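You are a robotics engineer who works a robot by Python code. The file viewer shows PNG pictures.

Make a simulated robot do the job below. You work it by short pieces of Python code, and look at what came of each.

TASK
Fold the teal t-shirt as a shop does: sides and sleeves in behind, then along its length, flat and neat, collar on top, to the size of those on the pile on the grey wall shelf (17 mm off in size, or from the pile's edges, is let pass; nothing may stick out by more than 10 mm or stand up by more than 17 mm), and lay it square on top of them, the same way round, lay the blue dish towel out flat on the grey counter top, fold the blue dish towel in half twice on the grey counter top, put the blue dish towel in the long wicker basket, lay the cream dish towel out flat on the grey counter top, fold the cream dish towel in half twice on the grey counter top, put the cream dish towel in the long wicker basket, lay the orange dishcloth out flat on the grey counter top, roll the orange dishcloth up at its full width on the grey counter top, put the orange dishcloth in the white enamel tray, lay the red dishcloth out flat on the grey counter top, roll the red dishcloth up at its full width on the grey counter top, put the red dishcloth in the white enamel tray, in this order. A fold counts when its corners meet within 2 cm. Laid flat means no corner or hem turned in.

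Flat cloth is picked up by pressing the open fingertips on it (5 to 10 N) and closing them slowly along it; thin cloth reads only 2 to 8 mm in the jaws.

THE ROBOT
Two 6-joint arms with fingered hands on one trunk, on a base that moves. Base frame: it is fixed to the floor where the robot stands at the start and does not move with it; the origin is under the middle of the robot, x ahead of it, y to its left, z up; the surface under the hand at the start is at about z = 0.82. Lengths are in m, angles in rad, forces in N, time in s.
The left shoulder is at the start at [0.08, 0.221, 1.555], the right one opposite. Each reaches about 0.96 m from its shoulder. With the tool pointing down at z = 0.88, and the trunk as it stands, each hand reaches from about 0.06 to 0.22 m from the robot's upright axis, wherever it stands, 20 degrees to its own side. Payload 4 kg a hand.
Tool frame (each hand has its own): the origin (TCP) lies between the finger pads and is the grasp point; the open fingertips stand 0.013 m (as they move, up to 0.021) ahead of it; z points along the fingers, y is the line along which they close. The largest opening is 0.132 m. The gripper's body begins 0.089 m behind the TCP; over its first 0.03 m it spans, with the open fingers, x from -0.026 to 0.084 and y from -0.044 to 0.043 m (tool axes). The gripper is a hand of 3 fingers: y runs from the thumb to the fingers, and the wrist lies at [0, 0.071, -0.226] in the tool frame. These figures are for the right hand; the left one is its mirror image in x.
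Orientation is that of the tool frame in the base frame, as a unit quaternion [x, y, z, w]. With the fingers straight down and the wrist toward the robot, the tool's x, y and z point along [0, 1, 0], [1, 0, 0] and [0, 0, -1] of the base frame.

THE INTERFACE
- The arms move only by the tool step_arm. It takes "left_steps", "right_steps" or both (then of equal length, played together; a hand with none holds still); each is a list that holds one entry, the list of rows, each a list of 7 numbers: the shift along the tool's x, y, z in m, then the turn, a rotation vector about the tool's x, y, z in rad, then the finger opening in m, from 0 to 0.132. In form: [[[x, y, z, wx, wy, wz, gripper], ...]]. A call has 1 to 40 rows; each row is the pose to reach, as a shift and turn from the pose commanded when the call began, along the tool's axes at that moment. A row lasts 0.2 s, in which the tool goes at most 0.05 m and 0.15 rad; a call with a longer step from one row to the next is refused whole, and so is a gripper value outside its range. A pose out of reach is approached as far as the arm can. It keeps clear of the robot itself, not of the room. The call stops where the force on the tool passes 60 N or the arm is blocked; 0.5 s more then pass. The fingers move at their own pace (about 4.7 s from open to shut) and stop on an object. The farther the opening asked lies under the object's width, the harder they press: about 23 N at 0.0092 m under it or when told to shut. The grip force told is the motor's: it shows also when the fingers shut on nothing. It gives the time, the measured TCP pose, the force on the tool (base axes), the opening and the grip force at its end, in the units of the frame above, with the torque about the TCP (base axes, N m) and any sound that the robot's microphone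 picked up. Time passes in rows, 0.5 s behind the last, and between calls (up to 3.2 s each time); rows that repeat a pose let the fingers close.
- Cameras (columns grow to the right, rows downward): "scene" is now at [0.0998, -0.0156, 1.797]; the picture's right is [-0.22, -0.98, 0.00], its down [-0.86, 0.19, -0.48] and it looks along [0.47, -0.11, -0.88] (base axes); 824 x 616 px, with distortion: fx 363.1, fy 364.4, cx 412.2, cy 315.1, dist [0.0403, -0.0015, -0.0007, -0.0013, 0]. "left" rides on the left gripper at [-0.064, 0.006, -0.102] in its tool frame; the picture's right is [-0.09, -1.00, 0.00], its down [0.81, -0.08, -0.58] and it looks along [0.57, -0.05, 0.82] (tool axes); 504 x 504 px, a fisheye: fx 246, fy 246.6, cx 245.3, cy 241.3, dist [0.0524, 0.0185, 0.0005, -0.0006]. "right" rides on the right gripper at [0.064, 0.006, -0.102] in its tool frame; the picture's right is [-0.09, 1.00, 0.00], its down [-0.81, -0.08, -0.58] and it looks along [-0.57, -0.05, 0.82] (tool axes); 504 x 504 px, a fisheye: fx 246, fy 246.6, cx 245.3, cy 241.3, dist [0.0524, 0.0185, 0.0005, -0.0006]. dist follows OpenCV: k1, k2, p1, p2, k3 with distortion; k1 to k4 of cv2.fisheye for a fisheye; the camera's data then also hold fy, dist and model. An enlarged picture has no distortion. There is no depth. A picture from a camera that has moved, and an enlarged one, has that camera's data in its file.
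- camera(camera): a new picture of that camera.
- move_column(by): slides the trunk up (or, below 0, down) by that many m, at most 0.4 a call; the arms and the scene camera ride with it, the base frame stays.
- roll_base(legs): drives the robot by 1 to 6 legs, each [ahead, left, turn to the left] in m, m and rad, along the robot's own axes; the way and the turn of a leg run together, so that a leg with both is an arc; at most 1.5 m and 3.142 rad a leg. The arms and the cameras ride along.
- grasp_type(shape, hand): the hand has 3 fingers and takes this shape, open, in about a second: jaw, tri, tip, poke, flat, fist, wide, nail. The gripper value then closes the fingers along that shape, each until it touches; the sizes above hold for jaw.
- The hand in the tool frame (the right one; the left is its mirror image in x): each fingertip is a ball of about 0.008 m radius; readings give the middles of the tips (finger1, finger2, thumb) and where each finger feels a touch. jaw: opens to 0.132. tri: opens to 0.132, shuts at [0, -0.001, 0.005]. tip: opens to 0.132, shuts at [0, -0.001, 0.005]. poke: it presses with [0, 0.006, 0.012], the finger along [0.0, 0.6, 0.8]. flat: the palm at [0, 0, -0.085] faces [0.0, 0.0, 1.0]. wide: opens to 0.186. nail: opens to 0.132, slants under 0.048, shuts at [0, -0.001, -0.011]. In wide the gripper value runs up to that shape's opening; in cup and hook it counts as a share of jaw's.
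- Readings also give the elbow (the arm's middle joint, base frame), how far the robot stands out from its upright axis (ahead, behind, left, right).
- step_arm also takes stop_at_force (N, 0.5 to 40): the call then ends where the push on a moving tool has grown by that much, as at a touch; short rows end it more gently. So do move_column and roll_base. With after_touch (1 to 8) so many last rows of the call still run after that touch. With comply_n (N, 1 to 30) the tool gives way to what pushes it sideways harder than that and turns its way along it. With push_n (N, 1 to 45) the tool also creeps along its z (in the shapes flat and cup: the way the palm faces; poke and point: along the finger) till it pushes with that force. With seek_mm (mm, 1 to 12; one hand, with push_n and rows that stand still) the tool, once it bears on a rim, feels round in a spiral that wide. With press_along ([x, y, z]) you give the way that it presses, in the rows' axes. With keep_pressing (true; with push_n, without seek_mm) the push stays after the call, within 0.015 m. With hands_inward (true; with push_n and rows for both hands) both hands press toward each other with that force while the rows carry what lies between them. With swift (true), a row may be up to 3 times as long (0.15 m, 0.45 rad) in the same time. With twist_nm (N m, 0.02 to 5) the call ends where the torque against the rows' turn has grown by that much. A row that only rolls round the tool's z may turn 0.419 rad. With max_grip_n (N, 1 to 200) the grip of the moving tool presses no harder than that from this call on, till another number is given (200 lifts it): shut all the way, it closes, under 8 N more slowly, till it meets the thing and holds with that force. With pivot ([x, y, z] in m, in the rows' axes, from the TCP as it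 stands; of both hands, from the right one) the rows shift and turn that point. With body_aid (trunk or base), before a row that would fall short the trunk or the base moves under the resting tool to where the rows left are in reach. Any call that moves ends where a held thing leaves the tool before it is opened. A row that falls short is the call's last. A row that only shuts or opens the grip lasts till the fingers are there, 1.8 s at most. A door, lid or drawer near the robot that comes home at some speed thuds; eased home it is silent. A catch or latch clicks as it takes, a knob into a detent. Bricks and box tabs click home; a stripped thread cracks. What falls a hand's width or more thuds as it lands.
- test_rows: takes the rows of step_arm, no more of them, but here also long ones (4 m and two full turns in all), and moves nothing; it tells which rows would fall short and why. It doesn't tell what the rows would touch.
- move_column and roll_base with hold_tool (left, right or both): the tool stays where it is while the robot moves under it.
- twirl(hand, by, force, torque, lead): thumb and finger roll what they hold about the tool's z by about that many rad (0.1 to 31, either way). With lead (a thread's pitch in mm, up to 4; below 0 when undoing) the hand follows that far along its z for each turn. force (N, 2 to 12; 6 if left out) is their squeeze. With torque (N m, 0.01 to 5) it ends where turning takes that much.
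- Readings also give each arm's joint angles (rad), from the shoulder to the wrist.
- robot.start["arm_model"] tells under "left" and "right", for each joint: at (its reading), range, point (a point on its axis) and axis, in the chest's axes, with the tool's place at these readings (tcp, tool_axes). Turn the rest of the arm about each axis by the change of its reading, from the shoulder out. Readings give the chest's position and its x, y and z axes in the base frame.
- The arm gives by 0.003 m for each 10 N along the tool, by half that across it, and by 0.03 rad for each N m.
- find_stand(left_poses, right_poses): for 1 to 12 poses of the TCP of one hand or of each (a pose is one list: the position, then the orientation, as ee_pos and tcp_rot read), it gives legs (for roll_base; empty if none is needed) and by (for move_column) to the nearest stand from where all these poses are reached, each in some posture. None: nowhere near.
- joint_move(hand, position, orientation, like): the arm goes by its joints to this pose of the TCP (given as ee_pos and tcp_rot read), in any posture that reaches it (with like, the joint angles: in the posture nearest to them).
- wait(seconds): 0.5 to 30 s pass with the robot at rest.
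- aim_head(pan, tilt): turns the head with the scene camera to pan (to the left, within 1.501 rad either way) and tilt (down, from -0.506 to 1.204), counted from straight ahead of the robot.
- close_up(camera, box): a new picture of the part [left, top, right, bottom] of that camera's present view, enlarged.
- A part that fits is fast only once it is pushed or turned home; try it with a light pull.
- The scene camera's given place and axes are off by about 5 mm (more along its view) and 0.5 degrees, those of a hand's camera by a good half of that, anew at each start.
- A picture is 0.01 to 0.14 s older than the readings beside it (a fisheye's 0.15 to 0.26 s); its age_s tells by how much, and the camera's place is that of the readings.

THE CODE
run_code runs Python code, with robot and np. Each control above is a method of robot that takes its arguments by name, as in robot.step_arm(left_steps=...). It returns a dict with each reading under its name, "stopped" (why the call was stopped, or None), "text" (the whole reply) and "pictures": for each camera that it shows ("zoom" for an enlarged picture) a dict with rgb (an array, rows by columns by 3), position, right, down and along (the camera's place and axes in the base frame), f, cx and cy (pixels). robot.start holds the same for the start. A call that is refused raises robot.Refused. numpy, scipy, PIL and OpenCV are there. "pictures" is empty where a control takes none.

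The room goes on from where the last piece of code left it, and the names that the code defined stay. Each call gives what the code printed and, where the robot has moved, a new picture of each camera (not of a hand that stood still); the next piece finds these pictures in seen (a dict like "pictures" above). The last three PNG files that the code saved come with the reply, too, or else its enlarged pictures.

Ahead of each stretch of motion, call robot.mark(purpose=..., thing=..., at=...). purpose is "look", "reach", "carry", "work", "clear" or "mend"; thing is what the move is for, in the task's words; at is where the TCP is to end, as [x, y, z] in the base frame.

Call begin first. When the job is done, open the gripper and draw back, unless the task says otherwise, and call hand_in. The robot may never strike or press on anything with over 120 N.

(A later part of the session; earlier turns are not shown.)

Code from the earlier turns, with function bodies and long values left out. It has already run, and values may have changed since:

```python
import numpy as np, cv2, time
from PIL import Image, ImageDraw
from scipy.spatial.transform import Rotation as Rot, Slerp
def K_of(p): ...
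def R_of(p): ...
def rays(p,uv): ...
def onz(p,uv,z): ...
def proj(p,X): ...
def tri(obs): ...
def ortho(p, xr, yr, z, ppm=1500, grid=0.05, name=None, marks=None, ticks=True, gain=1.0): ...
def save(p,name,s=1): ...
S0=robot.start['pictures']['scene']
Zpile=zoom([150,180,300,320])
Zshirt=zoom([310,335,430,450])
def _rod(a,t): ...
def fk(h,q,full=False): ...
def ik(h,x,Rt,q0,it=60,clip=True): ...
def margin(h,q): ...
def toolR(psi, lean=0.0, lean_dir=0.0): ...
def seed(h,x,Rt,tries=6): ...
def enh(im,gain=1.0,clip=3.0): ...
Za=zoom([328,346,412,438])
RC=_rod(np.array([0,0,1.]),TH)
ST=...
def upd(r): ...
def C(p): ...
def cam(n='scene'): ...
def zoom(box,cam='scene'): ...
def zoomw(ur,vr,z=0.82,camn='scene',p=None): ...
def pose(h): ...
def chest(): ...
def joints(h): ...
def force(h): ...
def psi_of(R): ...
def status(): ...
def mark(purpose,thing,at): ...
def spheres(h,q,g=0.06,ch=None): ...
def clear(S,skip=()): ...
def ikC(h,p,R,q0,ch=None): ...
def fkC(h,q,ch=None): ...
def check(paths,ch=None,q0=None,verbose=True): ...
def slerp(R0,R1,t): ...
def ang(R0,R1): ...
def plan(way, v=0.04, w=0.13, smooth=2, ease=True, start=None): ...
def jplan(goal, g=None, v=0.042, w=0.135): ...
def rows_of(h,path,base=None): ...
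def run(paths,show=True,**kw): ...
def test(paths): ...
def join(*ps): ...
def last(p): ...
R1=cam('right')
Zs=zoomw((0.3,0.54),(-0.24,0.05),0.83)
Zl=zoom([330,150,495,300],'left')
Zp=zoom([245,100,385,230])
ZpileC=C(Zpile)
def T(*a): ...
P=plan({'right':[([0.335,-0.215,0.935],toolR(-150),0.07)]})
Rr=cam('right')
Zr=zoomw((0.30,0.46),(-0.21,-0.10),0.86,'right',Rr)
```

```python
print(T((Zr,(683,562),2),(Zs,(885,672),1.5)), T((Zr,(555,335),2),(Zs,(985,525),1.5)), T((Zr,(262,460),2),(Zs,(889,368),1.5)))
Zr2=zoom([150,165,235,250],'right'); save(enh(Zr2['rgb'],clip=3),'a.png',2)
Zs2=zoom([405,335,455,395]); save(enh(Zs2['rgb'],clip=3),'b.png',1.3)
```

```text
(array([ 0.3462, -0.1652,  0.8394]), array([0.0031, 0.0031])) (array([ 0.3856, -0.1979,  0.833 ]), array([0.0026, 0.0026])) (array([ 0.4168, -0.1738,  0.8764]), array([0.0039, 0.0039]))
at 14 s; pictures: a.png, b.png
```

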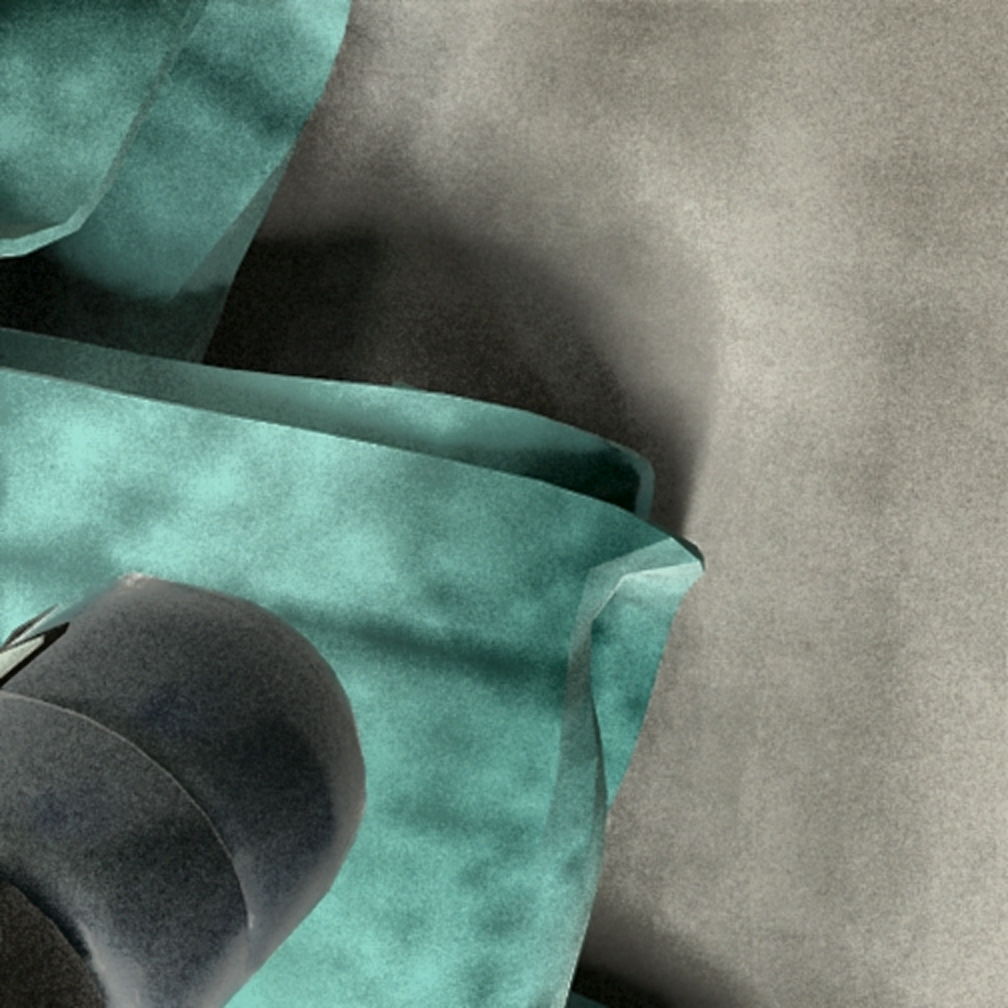

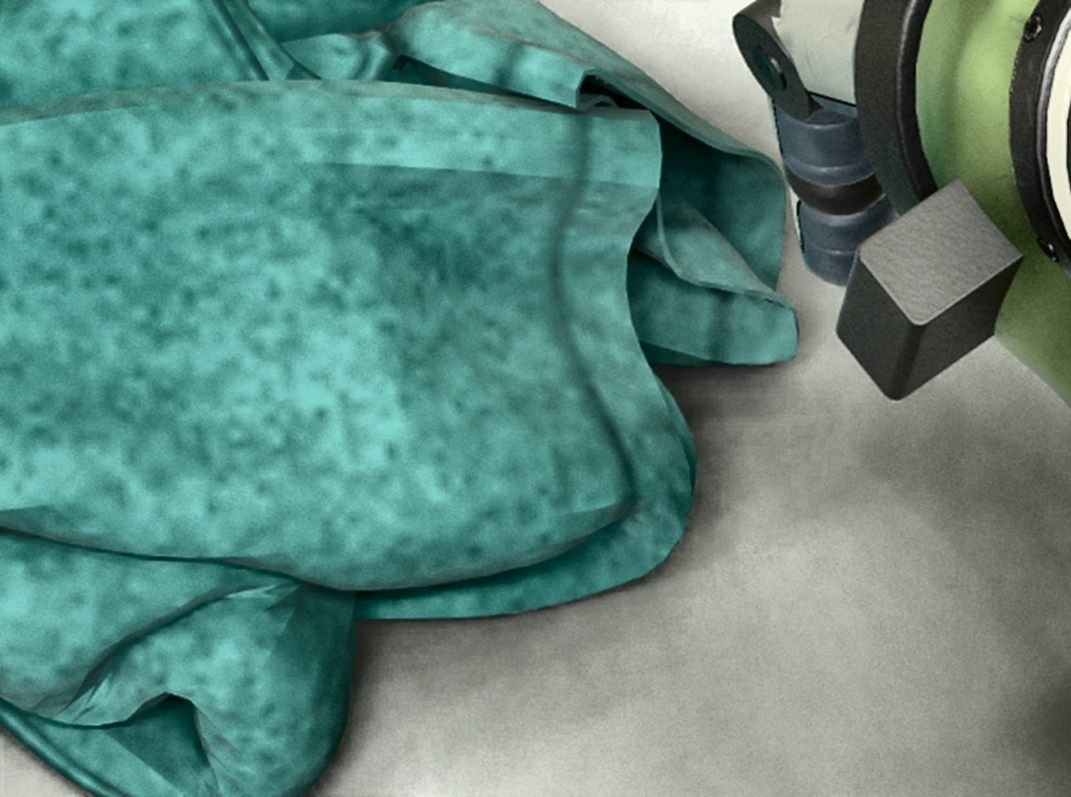

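```python
Zr1=dict(position=R1['position'],right=R1['right'],down=R1['down'],along=R1['along'],f=532.1,cx=756.6,cy=215.7)
print('under fold',T((Zr1,(890,472),2),(Zr2,(648,465),2)))
print('bulge',T((Zr1,(851,512),2),(Zr2,(590,570),2)))
print('slv tip',T((Zr1,(808,322),2),(Zr,(555,335),2)))
print('fold',T((Zr1,(582,460),2),(Zr,(365,503),2)))
for z in (0.83,0.84,0.85,0.86): print(z,onz(Zr2,np.array([703,565])/2,z),onz(Zs2,np.array([655,570])/1.3,z))
print(ST['right_fingertips'],ST['left_fingertips'])
S2=cam()
Zt=zoom([430,320,510,400]); 
p,R=pose('right'); I=Image.fromarray(Zt['rgb']); D=ImageDraw.Draw(I)
for t in ST['right_fingertips']:
    X=p+R@np.array(t); u,v=proj(Zt,X); rr=0.008*Zt['f']/((X-Zt['position'])@Zt['along']); D.ellipse([u-rr,v-rr,u+rr,v+rr],outline='red')
I.save('a.png')
I=Image.fromarray(cv2.resize(Rr['rgb'],None,fx=2,fy=2)); D=ImageDraw.Draw(I)
for t in ST['right_fingertips']:
    X=p+R@np.array(t); u,v=proj(Rr,X)*2+0.5; rr=2*0.008*246/np.linalg.norm(X-Rr['position']); D.ellipse([u-rr,v-rr,u+rr,v+rr],outline='red')
I.save('b.png')
```

```text
under fold (array([ 0.3547, -0.1639,  0.8277]), array([0.0002, 0.0002]))
bulge (array([ 0.3564, -0.1626,  0.8456]), array([0.0003, 0.0003]))
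slv tip (array([ 0.3903, -0.1921,  0.8208]), array([0.0006, 0.0006]))
fold (array([ 0.4059, -0.1699,  0.8731]), array([0.001, 0.001]))
0.83 [ 0.3476 -0.1581  0.83  ] [ 0.3446 -0.168   0.83  ]
0.84 [ 0.3483 -0.1637  0.84  ] [ 0.3416 -0.1669  0.84  ]
0.85 [ 0.3489 -0.1693  0.85  ] [ 0.3386 -0.1659  0.85  ]
0.86 [ 0.3496 -0.1749  0.86  ] [ 0.3356 -0.1649  0.86  ]
[[0.0125, 0.0424, 0.0046], [-0.0122, 0.0415, 0.005], [0.0001, -0.0432, 0.0041]] [[-0.0122, 0.0339, 0.0049], [0.012, 0.0339, 0.0053], [-0.0006, -0.0343, 0.0042]]
at 14 s; pictures: a.png, b.png
```

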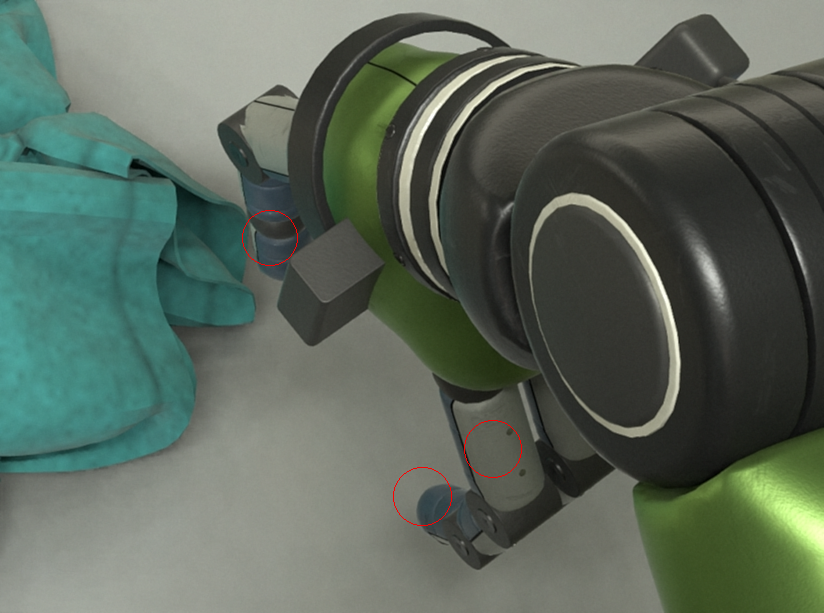

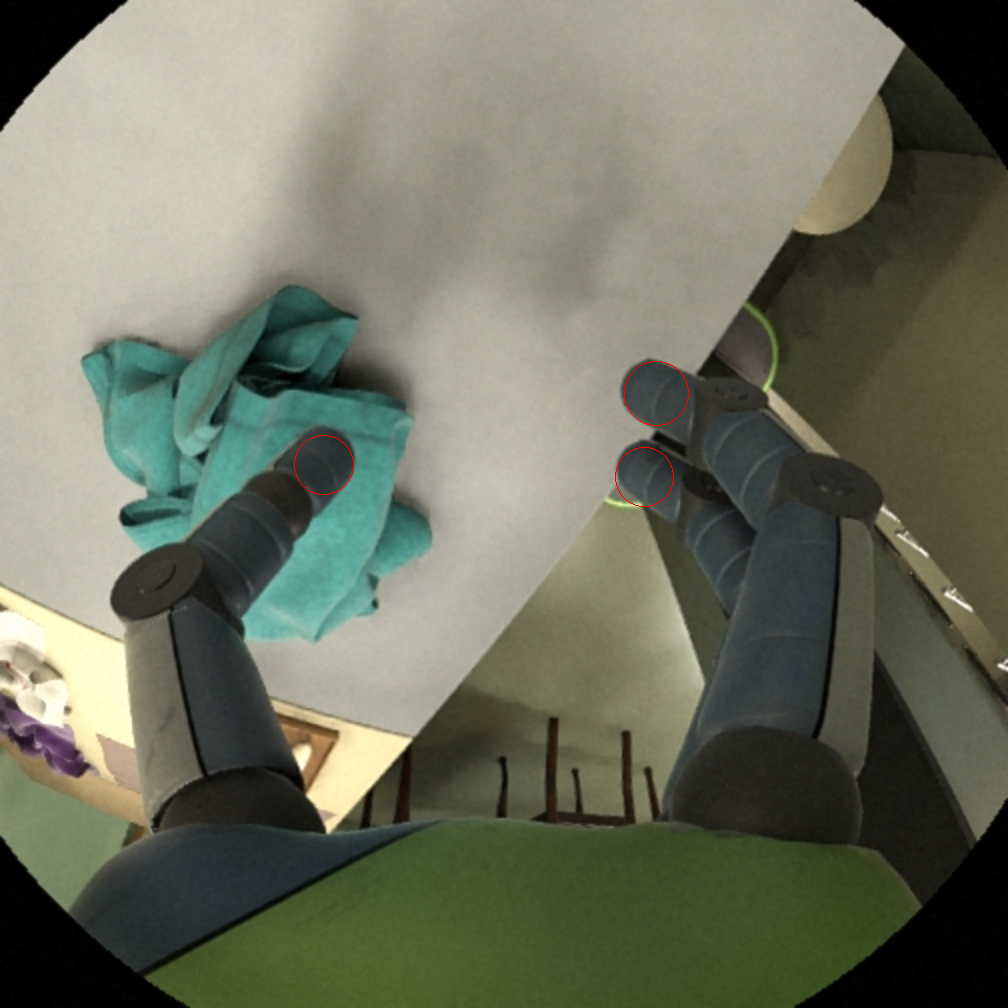

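```python
SC_ROT=np.array([0.0,0.0,0.0])
_C=C
def C(p):
    q=dict(p)
    for k in ('position','right','down','along'): q[k]=RC.T@np.array(p[k],float)
    if q['position'][2]>ST['chest position'][2]+0.15 and q['position'][0]<ST['robot x, y, heading'][0]+0.2:   # scene camera: apply my correction
        Rm=R_of(q); Rn=Rot.from_rotvec(SC_ROT).as_matrix()@Rm; q['right'],q['down'],q['along']=Rn; q['position']=q['position']+Rm.T@SC_POS
    return q
SC_POS=np.zeros(3); SC_ROT=np.array([-0.0062,0.0025,0.0])
Zt=zoom([430,320,510,400]); p,R=pose('right'); print([proj(Zt,p+R@np.array(t)) for t in ST['right_fingertips']])
Rg=toolR(-150,28,30); Pg=np.array([0.357,-0.154,0.849])
P=plan({'right':[(Pg-0.035*Rg[:,2]+[-0.008,-0.004,0],Rg,0.04),(Pg,Rg,0.04)]},v=[0.035,0.015]); check(P)
print([Pg+Rg@np.array(t) for t in ([0.012,0.028,0.005],[-0.012,0.028,0.005],[0,-0.029,0.004])])
run(P)
Rr=cam('right'); Zr3=zoom([150,130,370,330],'right'); save(enh(Zr3['rgb'],clip=2),'a.png',1.6)
print(ST['text'])
```

```text
[array([501.0394, 467.2843]), array([430.3431, 514.9084]), array([277.0625, 255.9167])]
 chk right n 9 err 0.0001 [] jmargin 0.19 dq 0.23 clear 0.040 fing/counter@8 q [-0.43 -0.53  1.94  0.64 -0.28  2.45]
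 arms apart 0.237 thumb/palm@8
[array([ 0.3436, -0.1756,  0.8314]), array([ 0.3316, -0.1548,  0.8314]), array([ 0.3808, -0.1403,  0.8591])]
left [0.3412 0.1388 0.97  ] psi 125 z [-0.  0. -1.] F [ 0.  -0.6  0.4] w 0.0501 g 0.0 q [ 0.34 -0.39  2.39  0.65 -1.68  2.11]
right [ 0.3572 -0.1543  0.8491] psi -150 z [ 0.41  0.23 -0.88] F [ 0.7 -0.2  0.2] w 0.0386 g 0.0 q [-0.44 -0.54  1.94  0.62 -0.28  2.47]
chest [-0.0106 -0.0706  1.45  ] hd -5.1 t 16.6 stopped None
time: 16.6
left_ee_pos: [0.2857, 0.2325, 0.97]
left_tcp_rot: [-0.437, 0.9, 0.002, -0.001]
left_ft_force: [0.2, -0.6, 0.4]
left_wrist_torque: [0.11, 0.03, 0.04]
left_gripper_width: 0.0501
left_grasp_force: 0.0
left_shape: jaw
left_fingertips: [[-0.0122, 0.0339, 0.0049], [0.012, 0.0339, 0.0053], [-0.0006, -0.0343, 0.0042]]
left_joint angles: [0.337, -0.391, 0.0, 2.389, 0.646, -1.684, 2.112]
left_elbow: [-0.049, 0.106, 1.089]
right_ee_pos: [0.3867, -0.0431, 0.8491]
right_tcp_rot: [0.903, -0.356, 0.089, -0.225]
right_ft_force: [0.7, 0.0, 0.2]
right_wrist_torque: [-0.03, 0.08, 0.06]
right_gripper_width: 0.0386
right_grasp_force: 0.0
right_shape: jaw
right_fingertips: [[0.012, 0.0276, 0.0059], [-0.0124, 0.0286, 0.0062], [0.0, -0.0291, 0.0045]]
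right_joint angles: [-0.44, -0.536, 0.0, 1.944, 0.621, -0.278, 2.471]
right_elbow: [0.007, -0.366, 1.108]
right joints allow a turn about the tool's z of: [0.0, 0.0]
trunk travel left (down, up): [-0.703, 0.137]
robot x, y, heading: [0.0114, -0.0719, 0.212]
stands out: [0.42, 0.29, 0.35, 0.36]
chest position: [0.0105, -0.0706, 1.45]
chest axes: [[0.9786, 0.2057, -0.0004], [-0.2057, 0.9786, 0.0], [0.0004, 0.0001, 1.0]]
head pan, tilt: [0.0, 1.098]
stops so far: 1
at 17 s; pictures: scene, right, a.png
```

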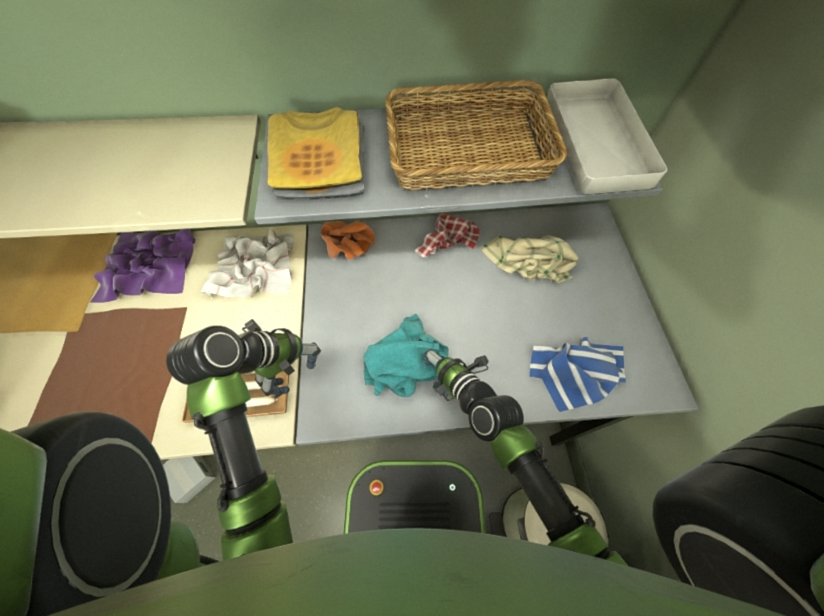

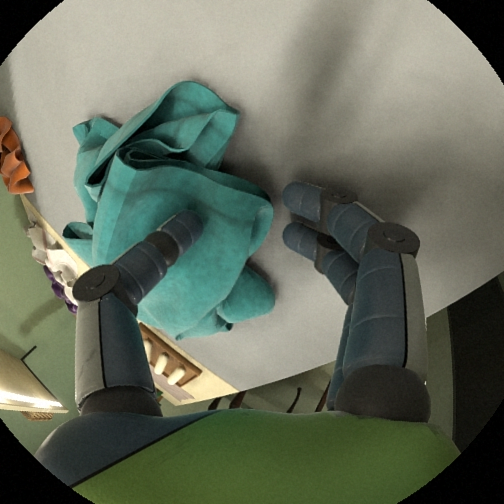

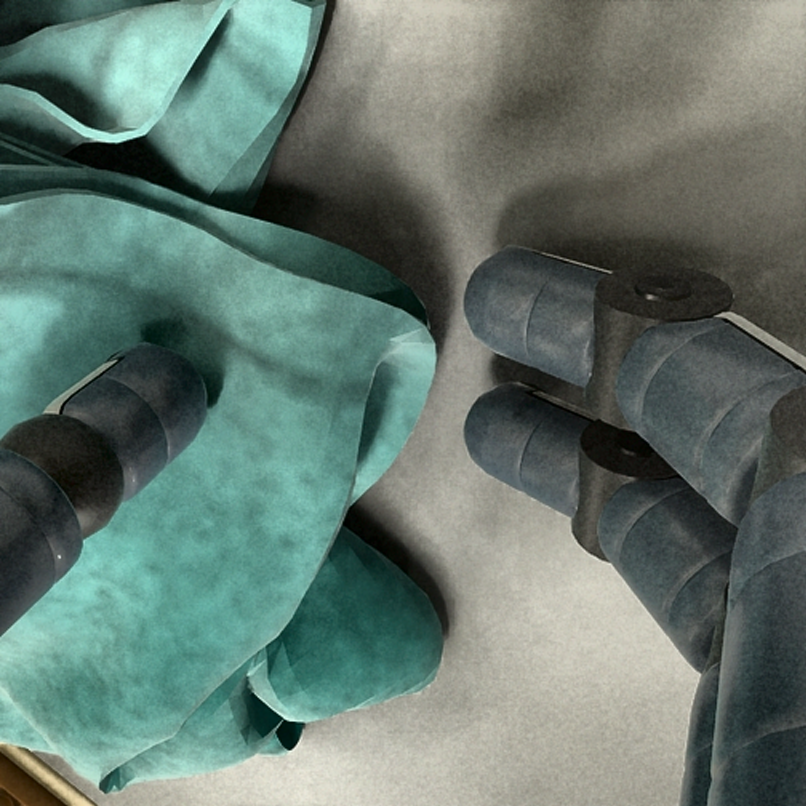

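```python
p,R=pose('right')
mark('reach','teal t-shirt hem corner',p)
pe=p+np.array([0.004,0.003,0.0])
P={'right':[(p+(pe-p)*min(1,(i+1)/5),R,max(0,0.04-0.007*(i+1))) for i in range(9)]}
r=run(P); print([l for l in r['text'].split('\n') if 'right' in l])
Zr3=zoom([150,130,370,330],'right'); save(enh(Zr3['rgb'],clip=2),'a.png',1.6)
```

```text
left [0.3412 0.1388 0.97  ] psi 125 z [-0.  0. -1.] F [-0.1 -0.5  0.4] w 0.0501 g 0.1 q [ 0.34 -0.39  2.39  0.65 -1.68  2.11]
right [ 0.3609 -0.1512  0.8491] psi -150 z [ 0.4   0.23 -0.88] F [-0.3 -0.5  0.4] w 0.0085 g 23.4 q [-0.45 -0.52  1.94  0.59 -0.28  2.51]
chest [-0.0105 -0.0705  1.45  ] hd -5.1 t 19.3 stopped None
['right_ee_pos: [0.3893, -0.0391, 0.8491]', 'right_tcp_rot: [0.903, -0.356, 0.088, -0.224]', 'right_ft_force: [-0.1, -0.6, 0.4]', 'right_mean force: [-0.25, -0.42, 0.26]', 'right_wrist_torque: [0.03, -0.01, 0.04]', 'right_gripper_width: 0.0085', 'right_grasp_force: 23.4', 'right_shape: jaw', 'right_fingertips: [[0.0127, 0.0082, 0.0033], [-0.0121, 0.007, 0.0025], [0.0006, -0.0051, -0.0002]]', 'right_joint angles: [-0.449, -0.524, 0.0, 1.937, 0.588, -0.278, 2.508]', 'right_elbow: [0.011, -0.365, 1.106]', "right joints allow a turn about the tool's z of: [0.0, 0.0]"]
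at 19 s; pictures: scene, right, a.png
```

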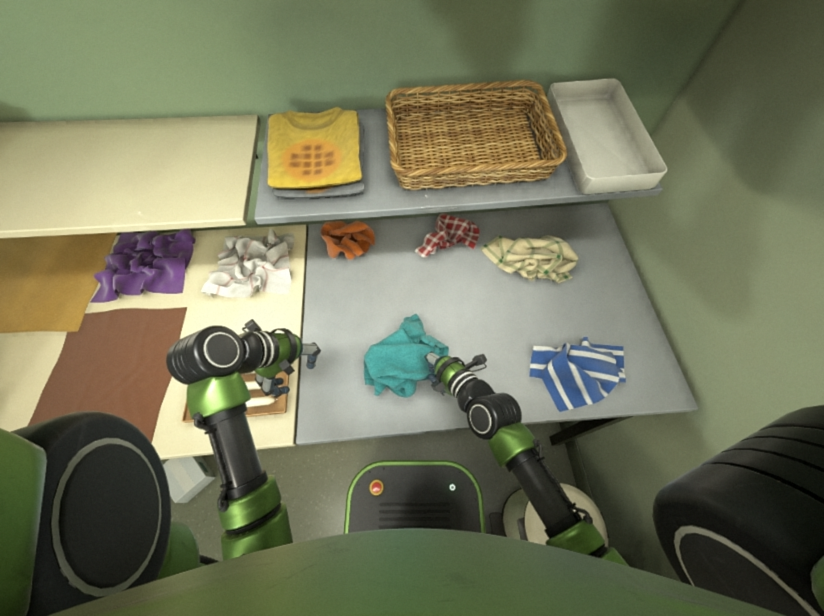

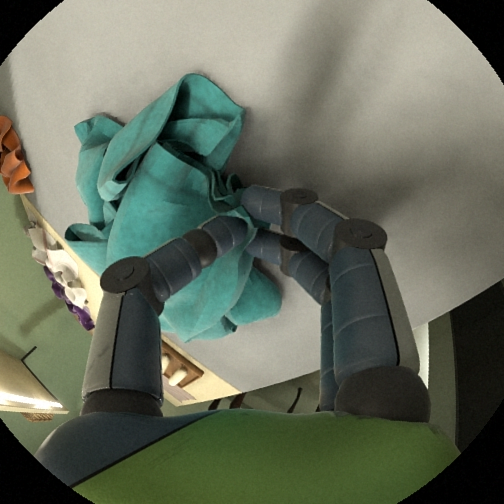

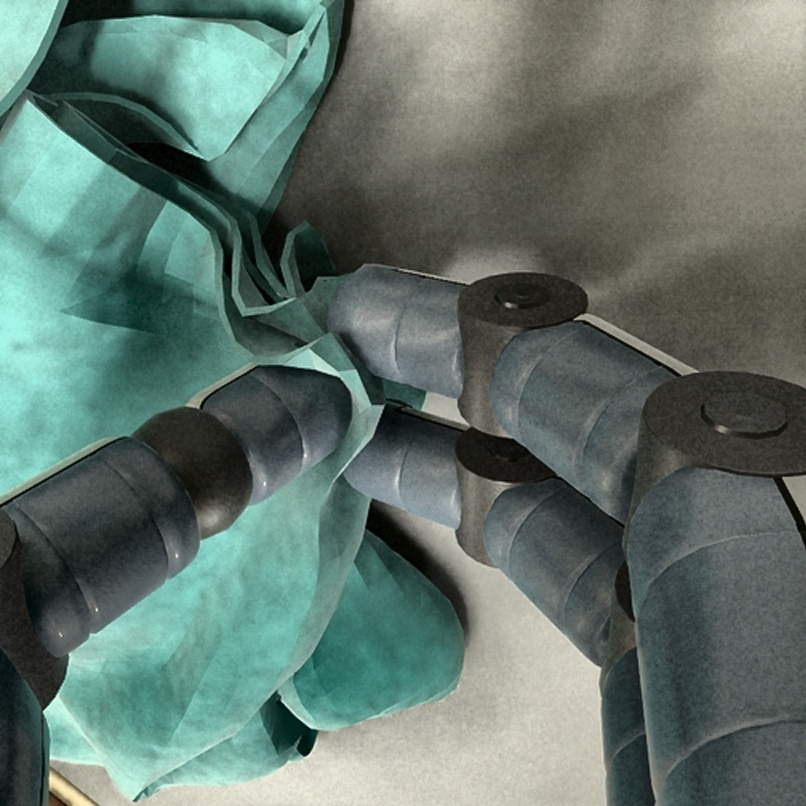

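```python
p,R=pose('right')
mark('work','teal t-shirt',[0.40,-0.16,1.2])
P=plan({'right':[(p+[0,0,0.06],toolR(-148,24,35),0),([0.40,-0.16,1.20],toolR(-135,42,45),0)]},v=[0.025,0.04]); check(P); run(P)
S=cam(); Zs=zoomw((0.28,0.56),(-0.25,0.05),0.95,p=S); save(enh(Zs['rgb'],clip=2),'a.png',1.4)
```

```text
chk right n 12 err 0.0482 [8, 9, 10, 11] jmargin 0.00 dq 0.11 clear 0.053 fing/counter@0 q [-0.05 -0.19  2.57  0.87 -1.26  2.65]
 arms apart 0.223 thumb/palm@2
left [0.3414 0.1388 0.9699] psi 125 z [-0.  0. -1.] F [ 0.1 -0.3  0.4] w 0.0501 g 0.0 q [ 0.34 -0.39  2.39  0.65 -1.68  2.11]
right [ 0.3882 -0.1577  1.1119] psi -139 z [ 0.44  0.4  -0.8 ] F [0.3 0.  0.8] w 0.0083 g 23.4 q [-0.15 -0.39  2.56  0.77 -1.05  2.53]
chest [-0.0103 -0.0705  1.45  ] hd -5.1 t 21.7 stopped None
at 22 s; pictures: scene, right, a.png
```

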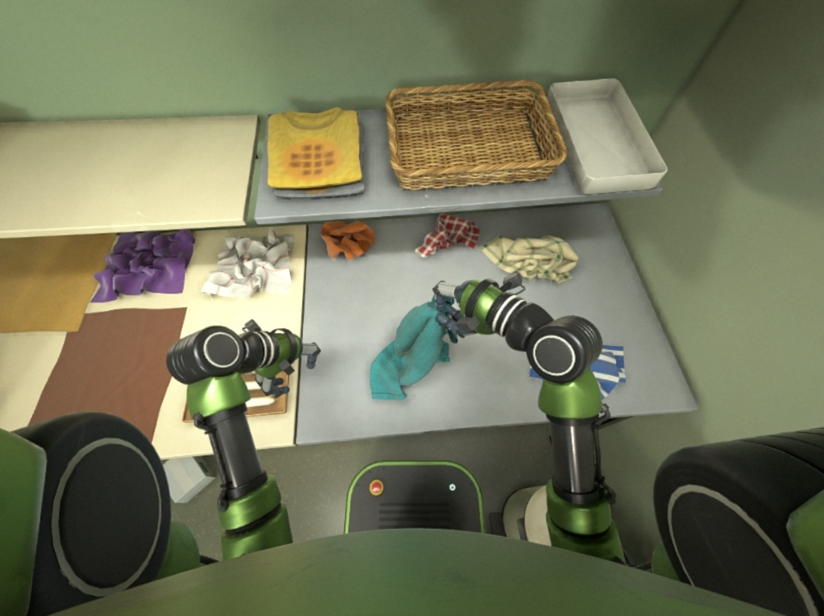

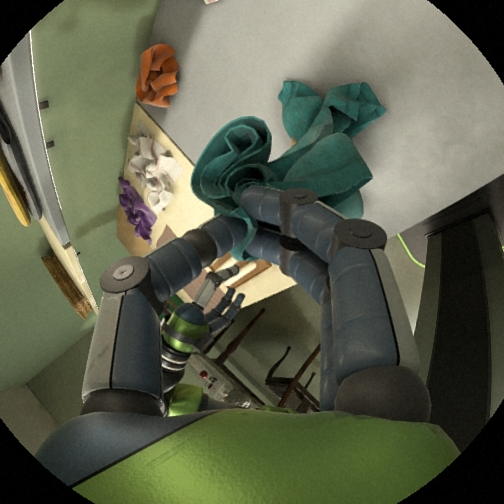

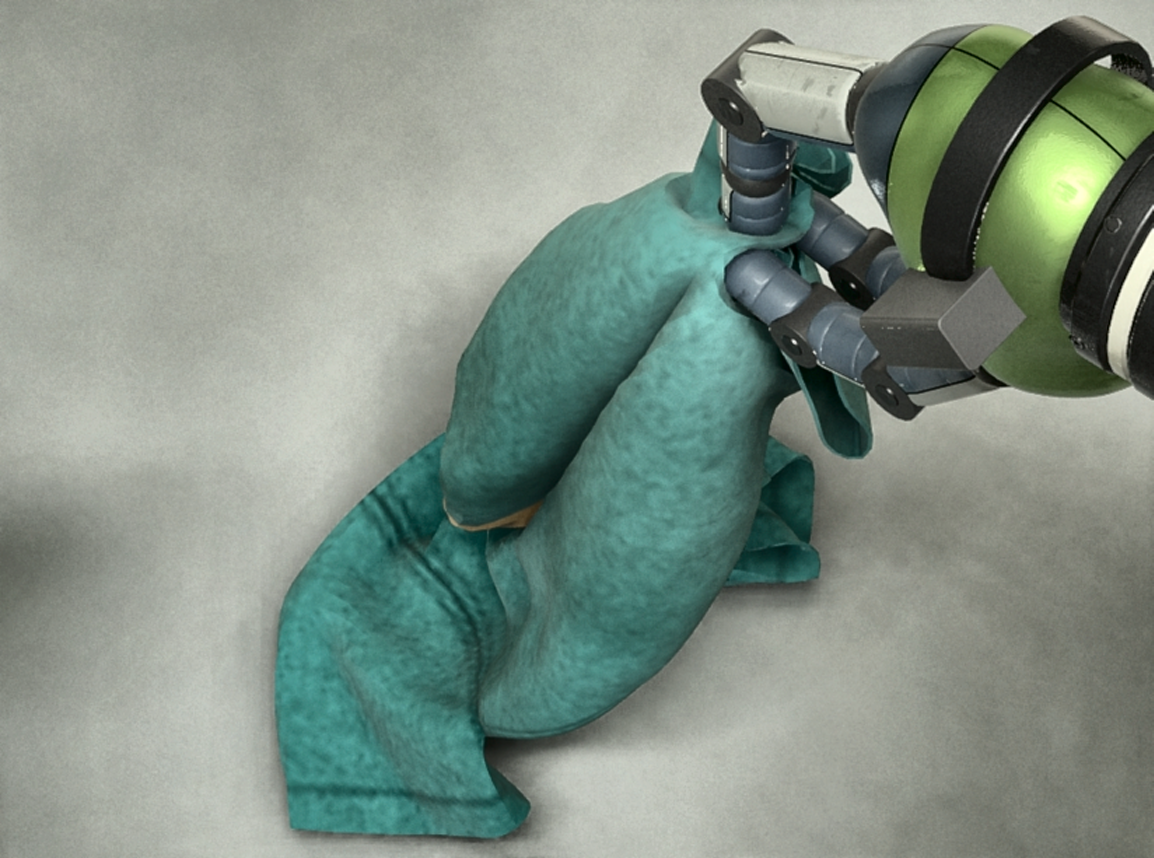

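```python
def go(P,force_it=False,minclear=0.004,**kw):
    o=check(P)
    bad=[h for h in P if o[h]['err']>0.002 or o[h]['clear'][0]<minclear]
    if (bad or o['apart'][0]<0.0) and not force_it:
        raise RuntimeError('not run: '+str(bad))
    return run(P,**kw)
Lc=cam('left'); save(Lc,'a.png',1.6)
Zr=zoom([170,60,400,260],'right'); save(enh(Zr['rgb'],clip=2),'b.png',2)
Zl=zoom([330,150,500,400],'left'); save(enh(Zl['rgb'],clip=2),'c.png',2)
```

```text
at 22 s; pictures: a.png, b.png, c.png
```

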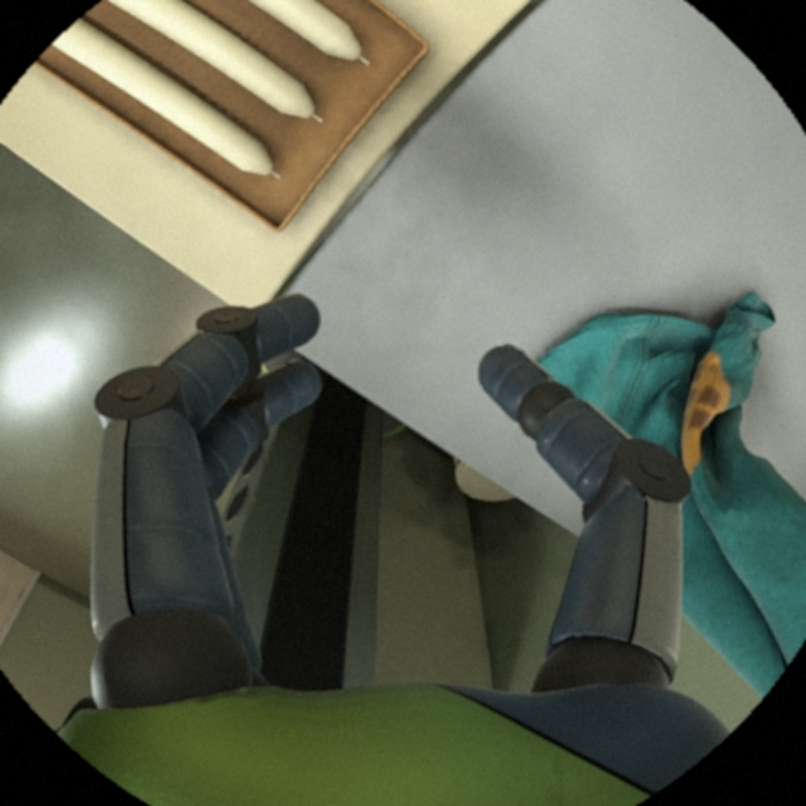

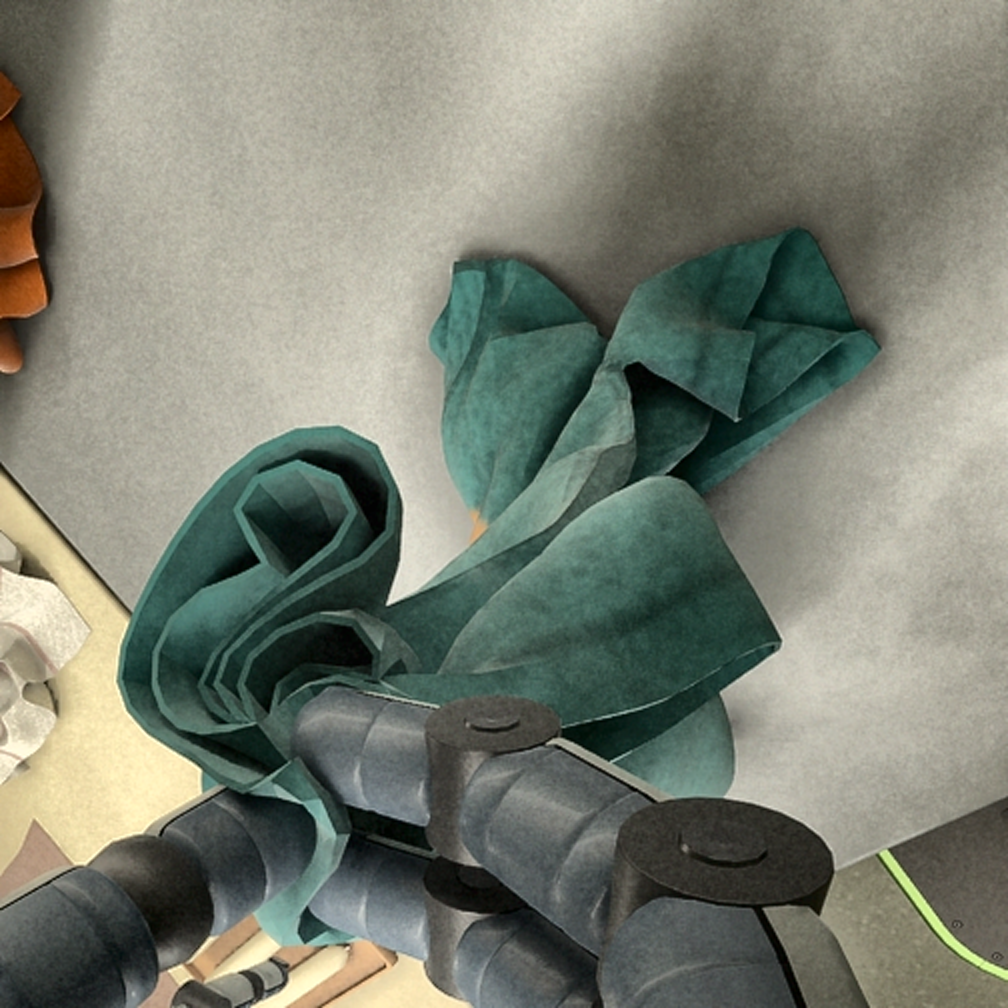

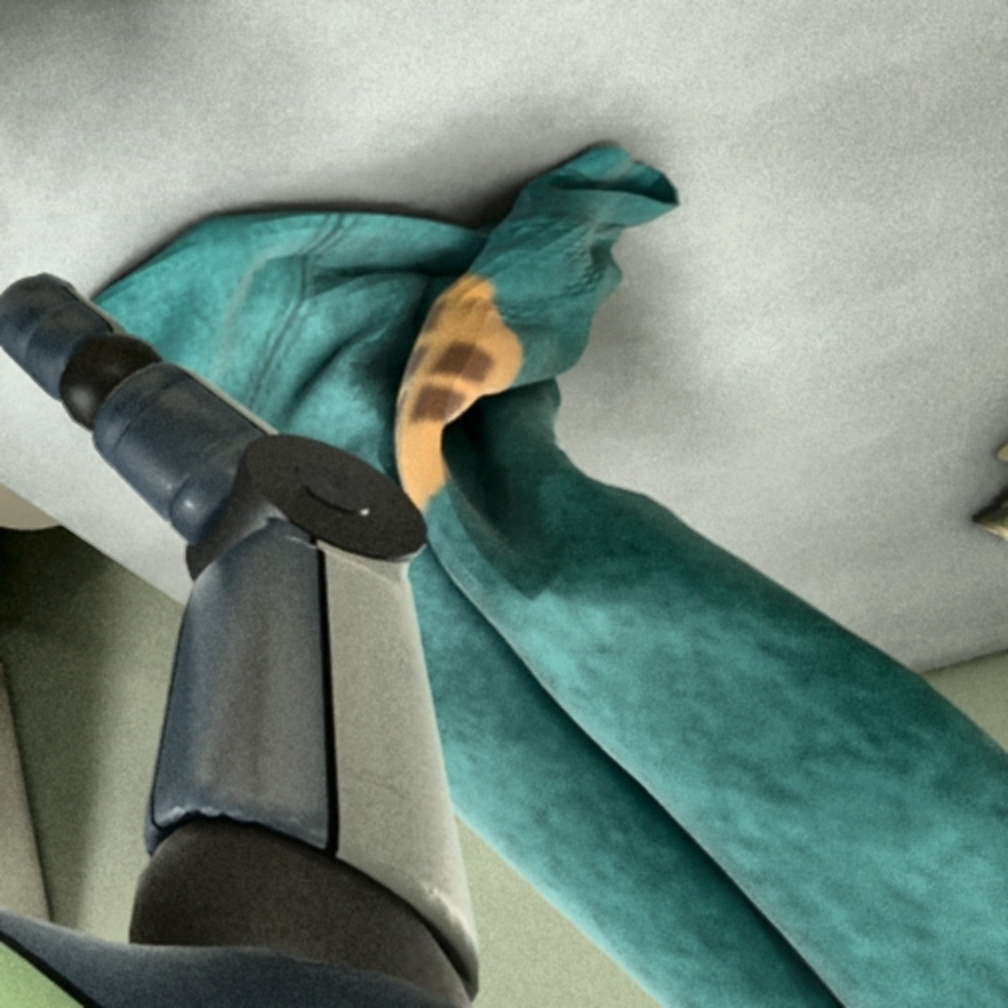

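```python
mark('work','teal t-shirt',[0.43,-0.25,0.85])
Rf=toolR(-125,20,50)
P=plan({'right':[([0.42,-0.235,0.98],toolR(-130,28,45),0),([0.435,-0.25,0.855],Rf,0)]},v=[0.04,0.03]); go(P)
S=cam(); Zs=zoomw((0.28,0.56),(-0.35,0.05),0.84,p=S); save(enh(Zs['rgb'],clip=2),'a.png',1.4)
Zr=zoom([130,60,400,300],'right'); save(enh(Zr['rgb'],clip=2),'b.png',2)
```

```text
chk right n 11 err 0.0001 [] jmargin 0.03 dq 0.13 clear 0.059 fing/counter@10 q [ 0.13 -0.19  1.78  1.   -1.22  1.77]
 arms apart 0.261 palm/thumb@0
left [0.3417 0.1388 0.9699] psi 125 z [-0.  0. -1.] F [ 0.1 -0.7  0.4] w 0.0501 g 0.1 q [ 0.34 -0.39  2.39  0.65 -1.68  2.11]
right [ 0.4366 -0.2492  0.8557] psi -125 z [ 0.23  0.26 -0.94] F [0.7 1.  1. ] w 0.0083 g 22.8 q [ 0.13 -0.2   1.79  1.01 -1.21  1.76]
chest [-0.0099 -0.0706  1.45  ] hd -5.1 t 25.7 stopped None
at 26 s; pictures: scene, right, a.png, b.png
```

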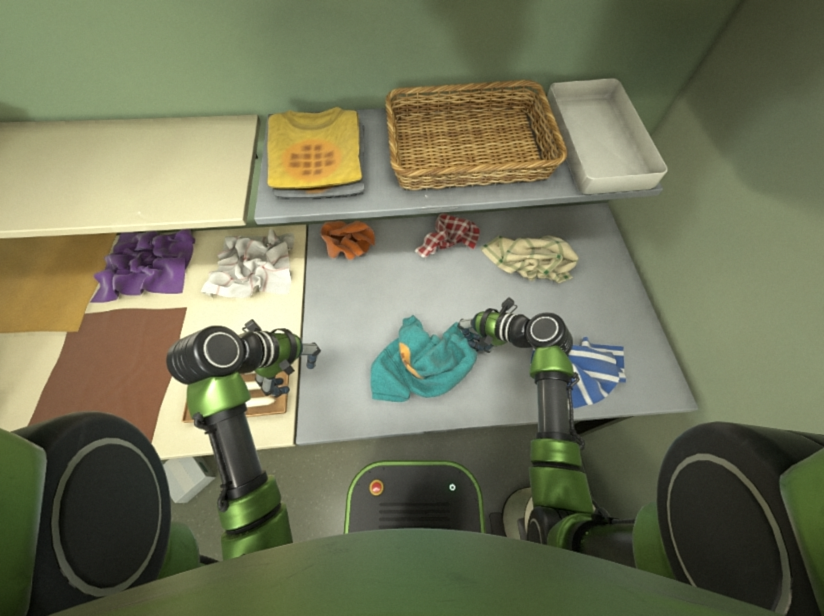

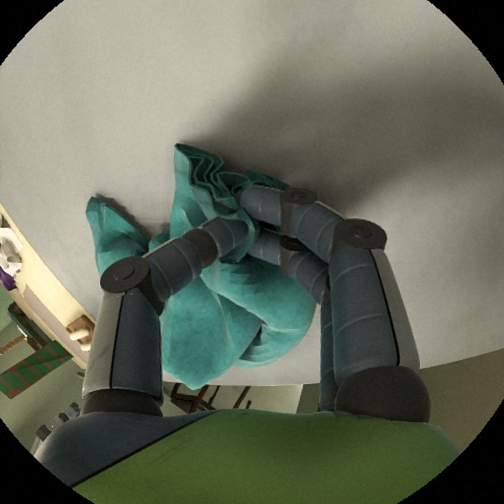

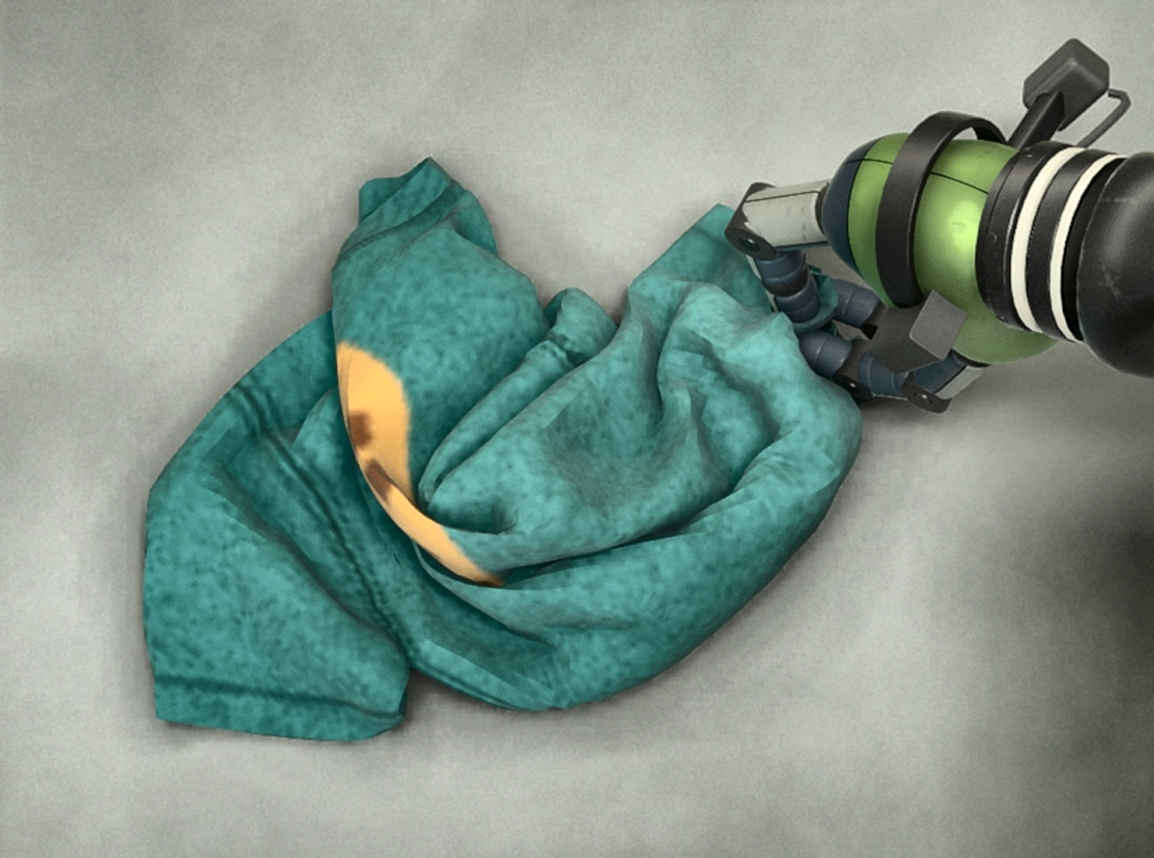

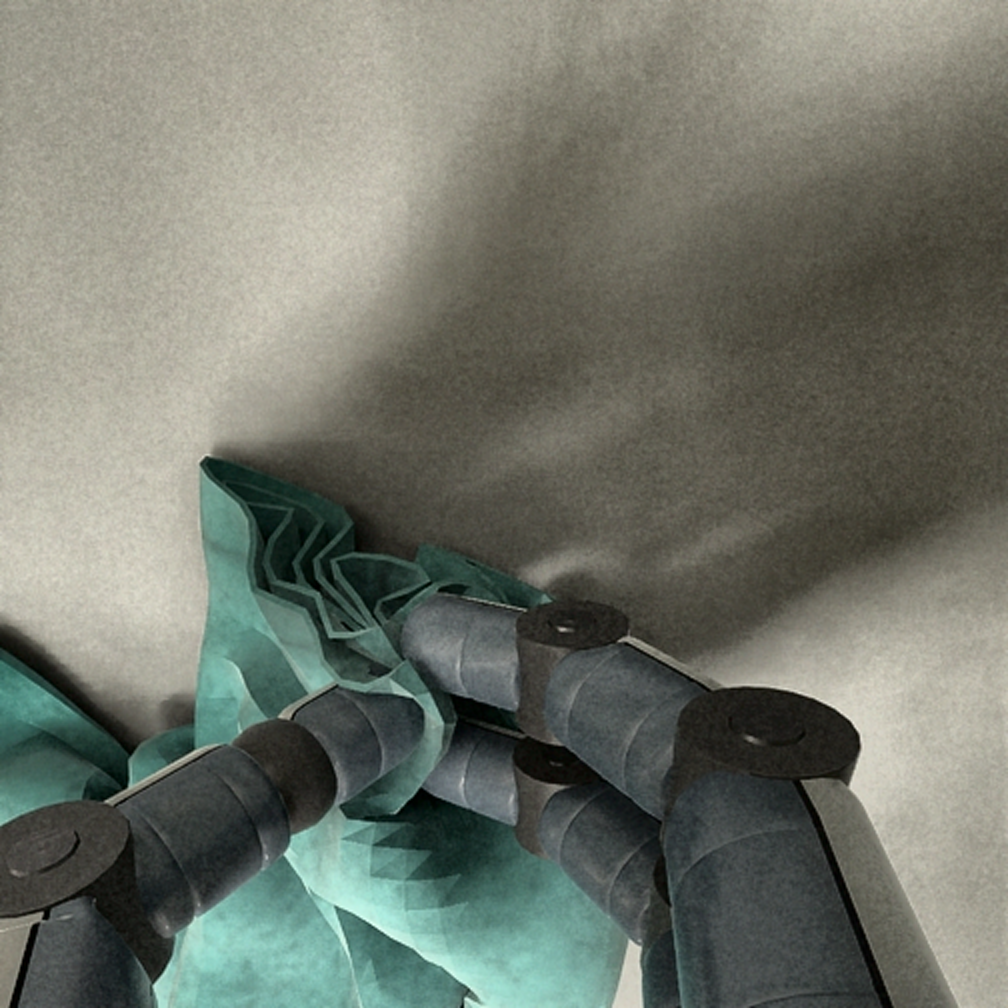

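```python
p,R=pose('right')
mark('clear','teal t-shirt',[0.44,-0.29,0.93])
P=join({'right':[(p,R,0.02),(p,R,0.035),(p,R,0.04)]},plan({'right':[(p+[0,-0.008,0.035],R,0.045),([0.44,-0.29,0.93],toolR(-125,10,50),0.05)]},v=0.02,start={'right':(p,R,0.04)})); go(P)
S=cam(); Zs=zoomw((0.33,0.53),(-0.33,-0.1),0.84,p=S); save(enh(Zs['rgb'],clip=2),'a.png',1.4)
Rr=cam('right'); Zr=zoomw((0.38,0.52),(-0.29,-0.17),0.84,'right',Rr); save(enh(Zr['rgb'],clip=2),'b.png',2)
```

```text
chk right n 10 err 0.0000 [] jmargin 0.52 dq 0.07 clear 0.055 fing/counter@2 q [ 0.15 -0.1   1.97  0.79 -1.49  2.03]
 arms apart 0.277 upper/upper@4
left [0.3419 0.1387 0.9698] psi 125 z [-0.  0. -1.] F [ 0.  -0.3  0.5] w 0.0501 g 0.0 q [ 0.34 -0.39  2.39  0.65 -1.68  2.11]
right [ 0.4404 -0.2906  0.9299] psi -125 z [ 0.11  0.13 -0.99] F [0.2 0.7 0. ] w 0.0486 g 0.2 q [ 0.15 -0.1   1.98  0.79 -1.49  2.04]
chest [-0.0096 -0.0707  1.45  ] hd -5.1 t 29.5 stopped None
at 29 s; pictures: scene, right, a.png, b.png
```

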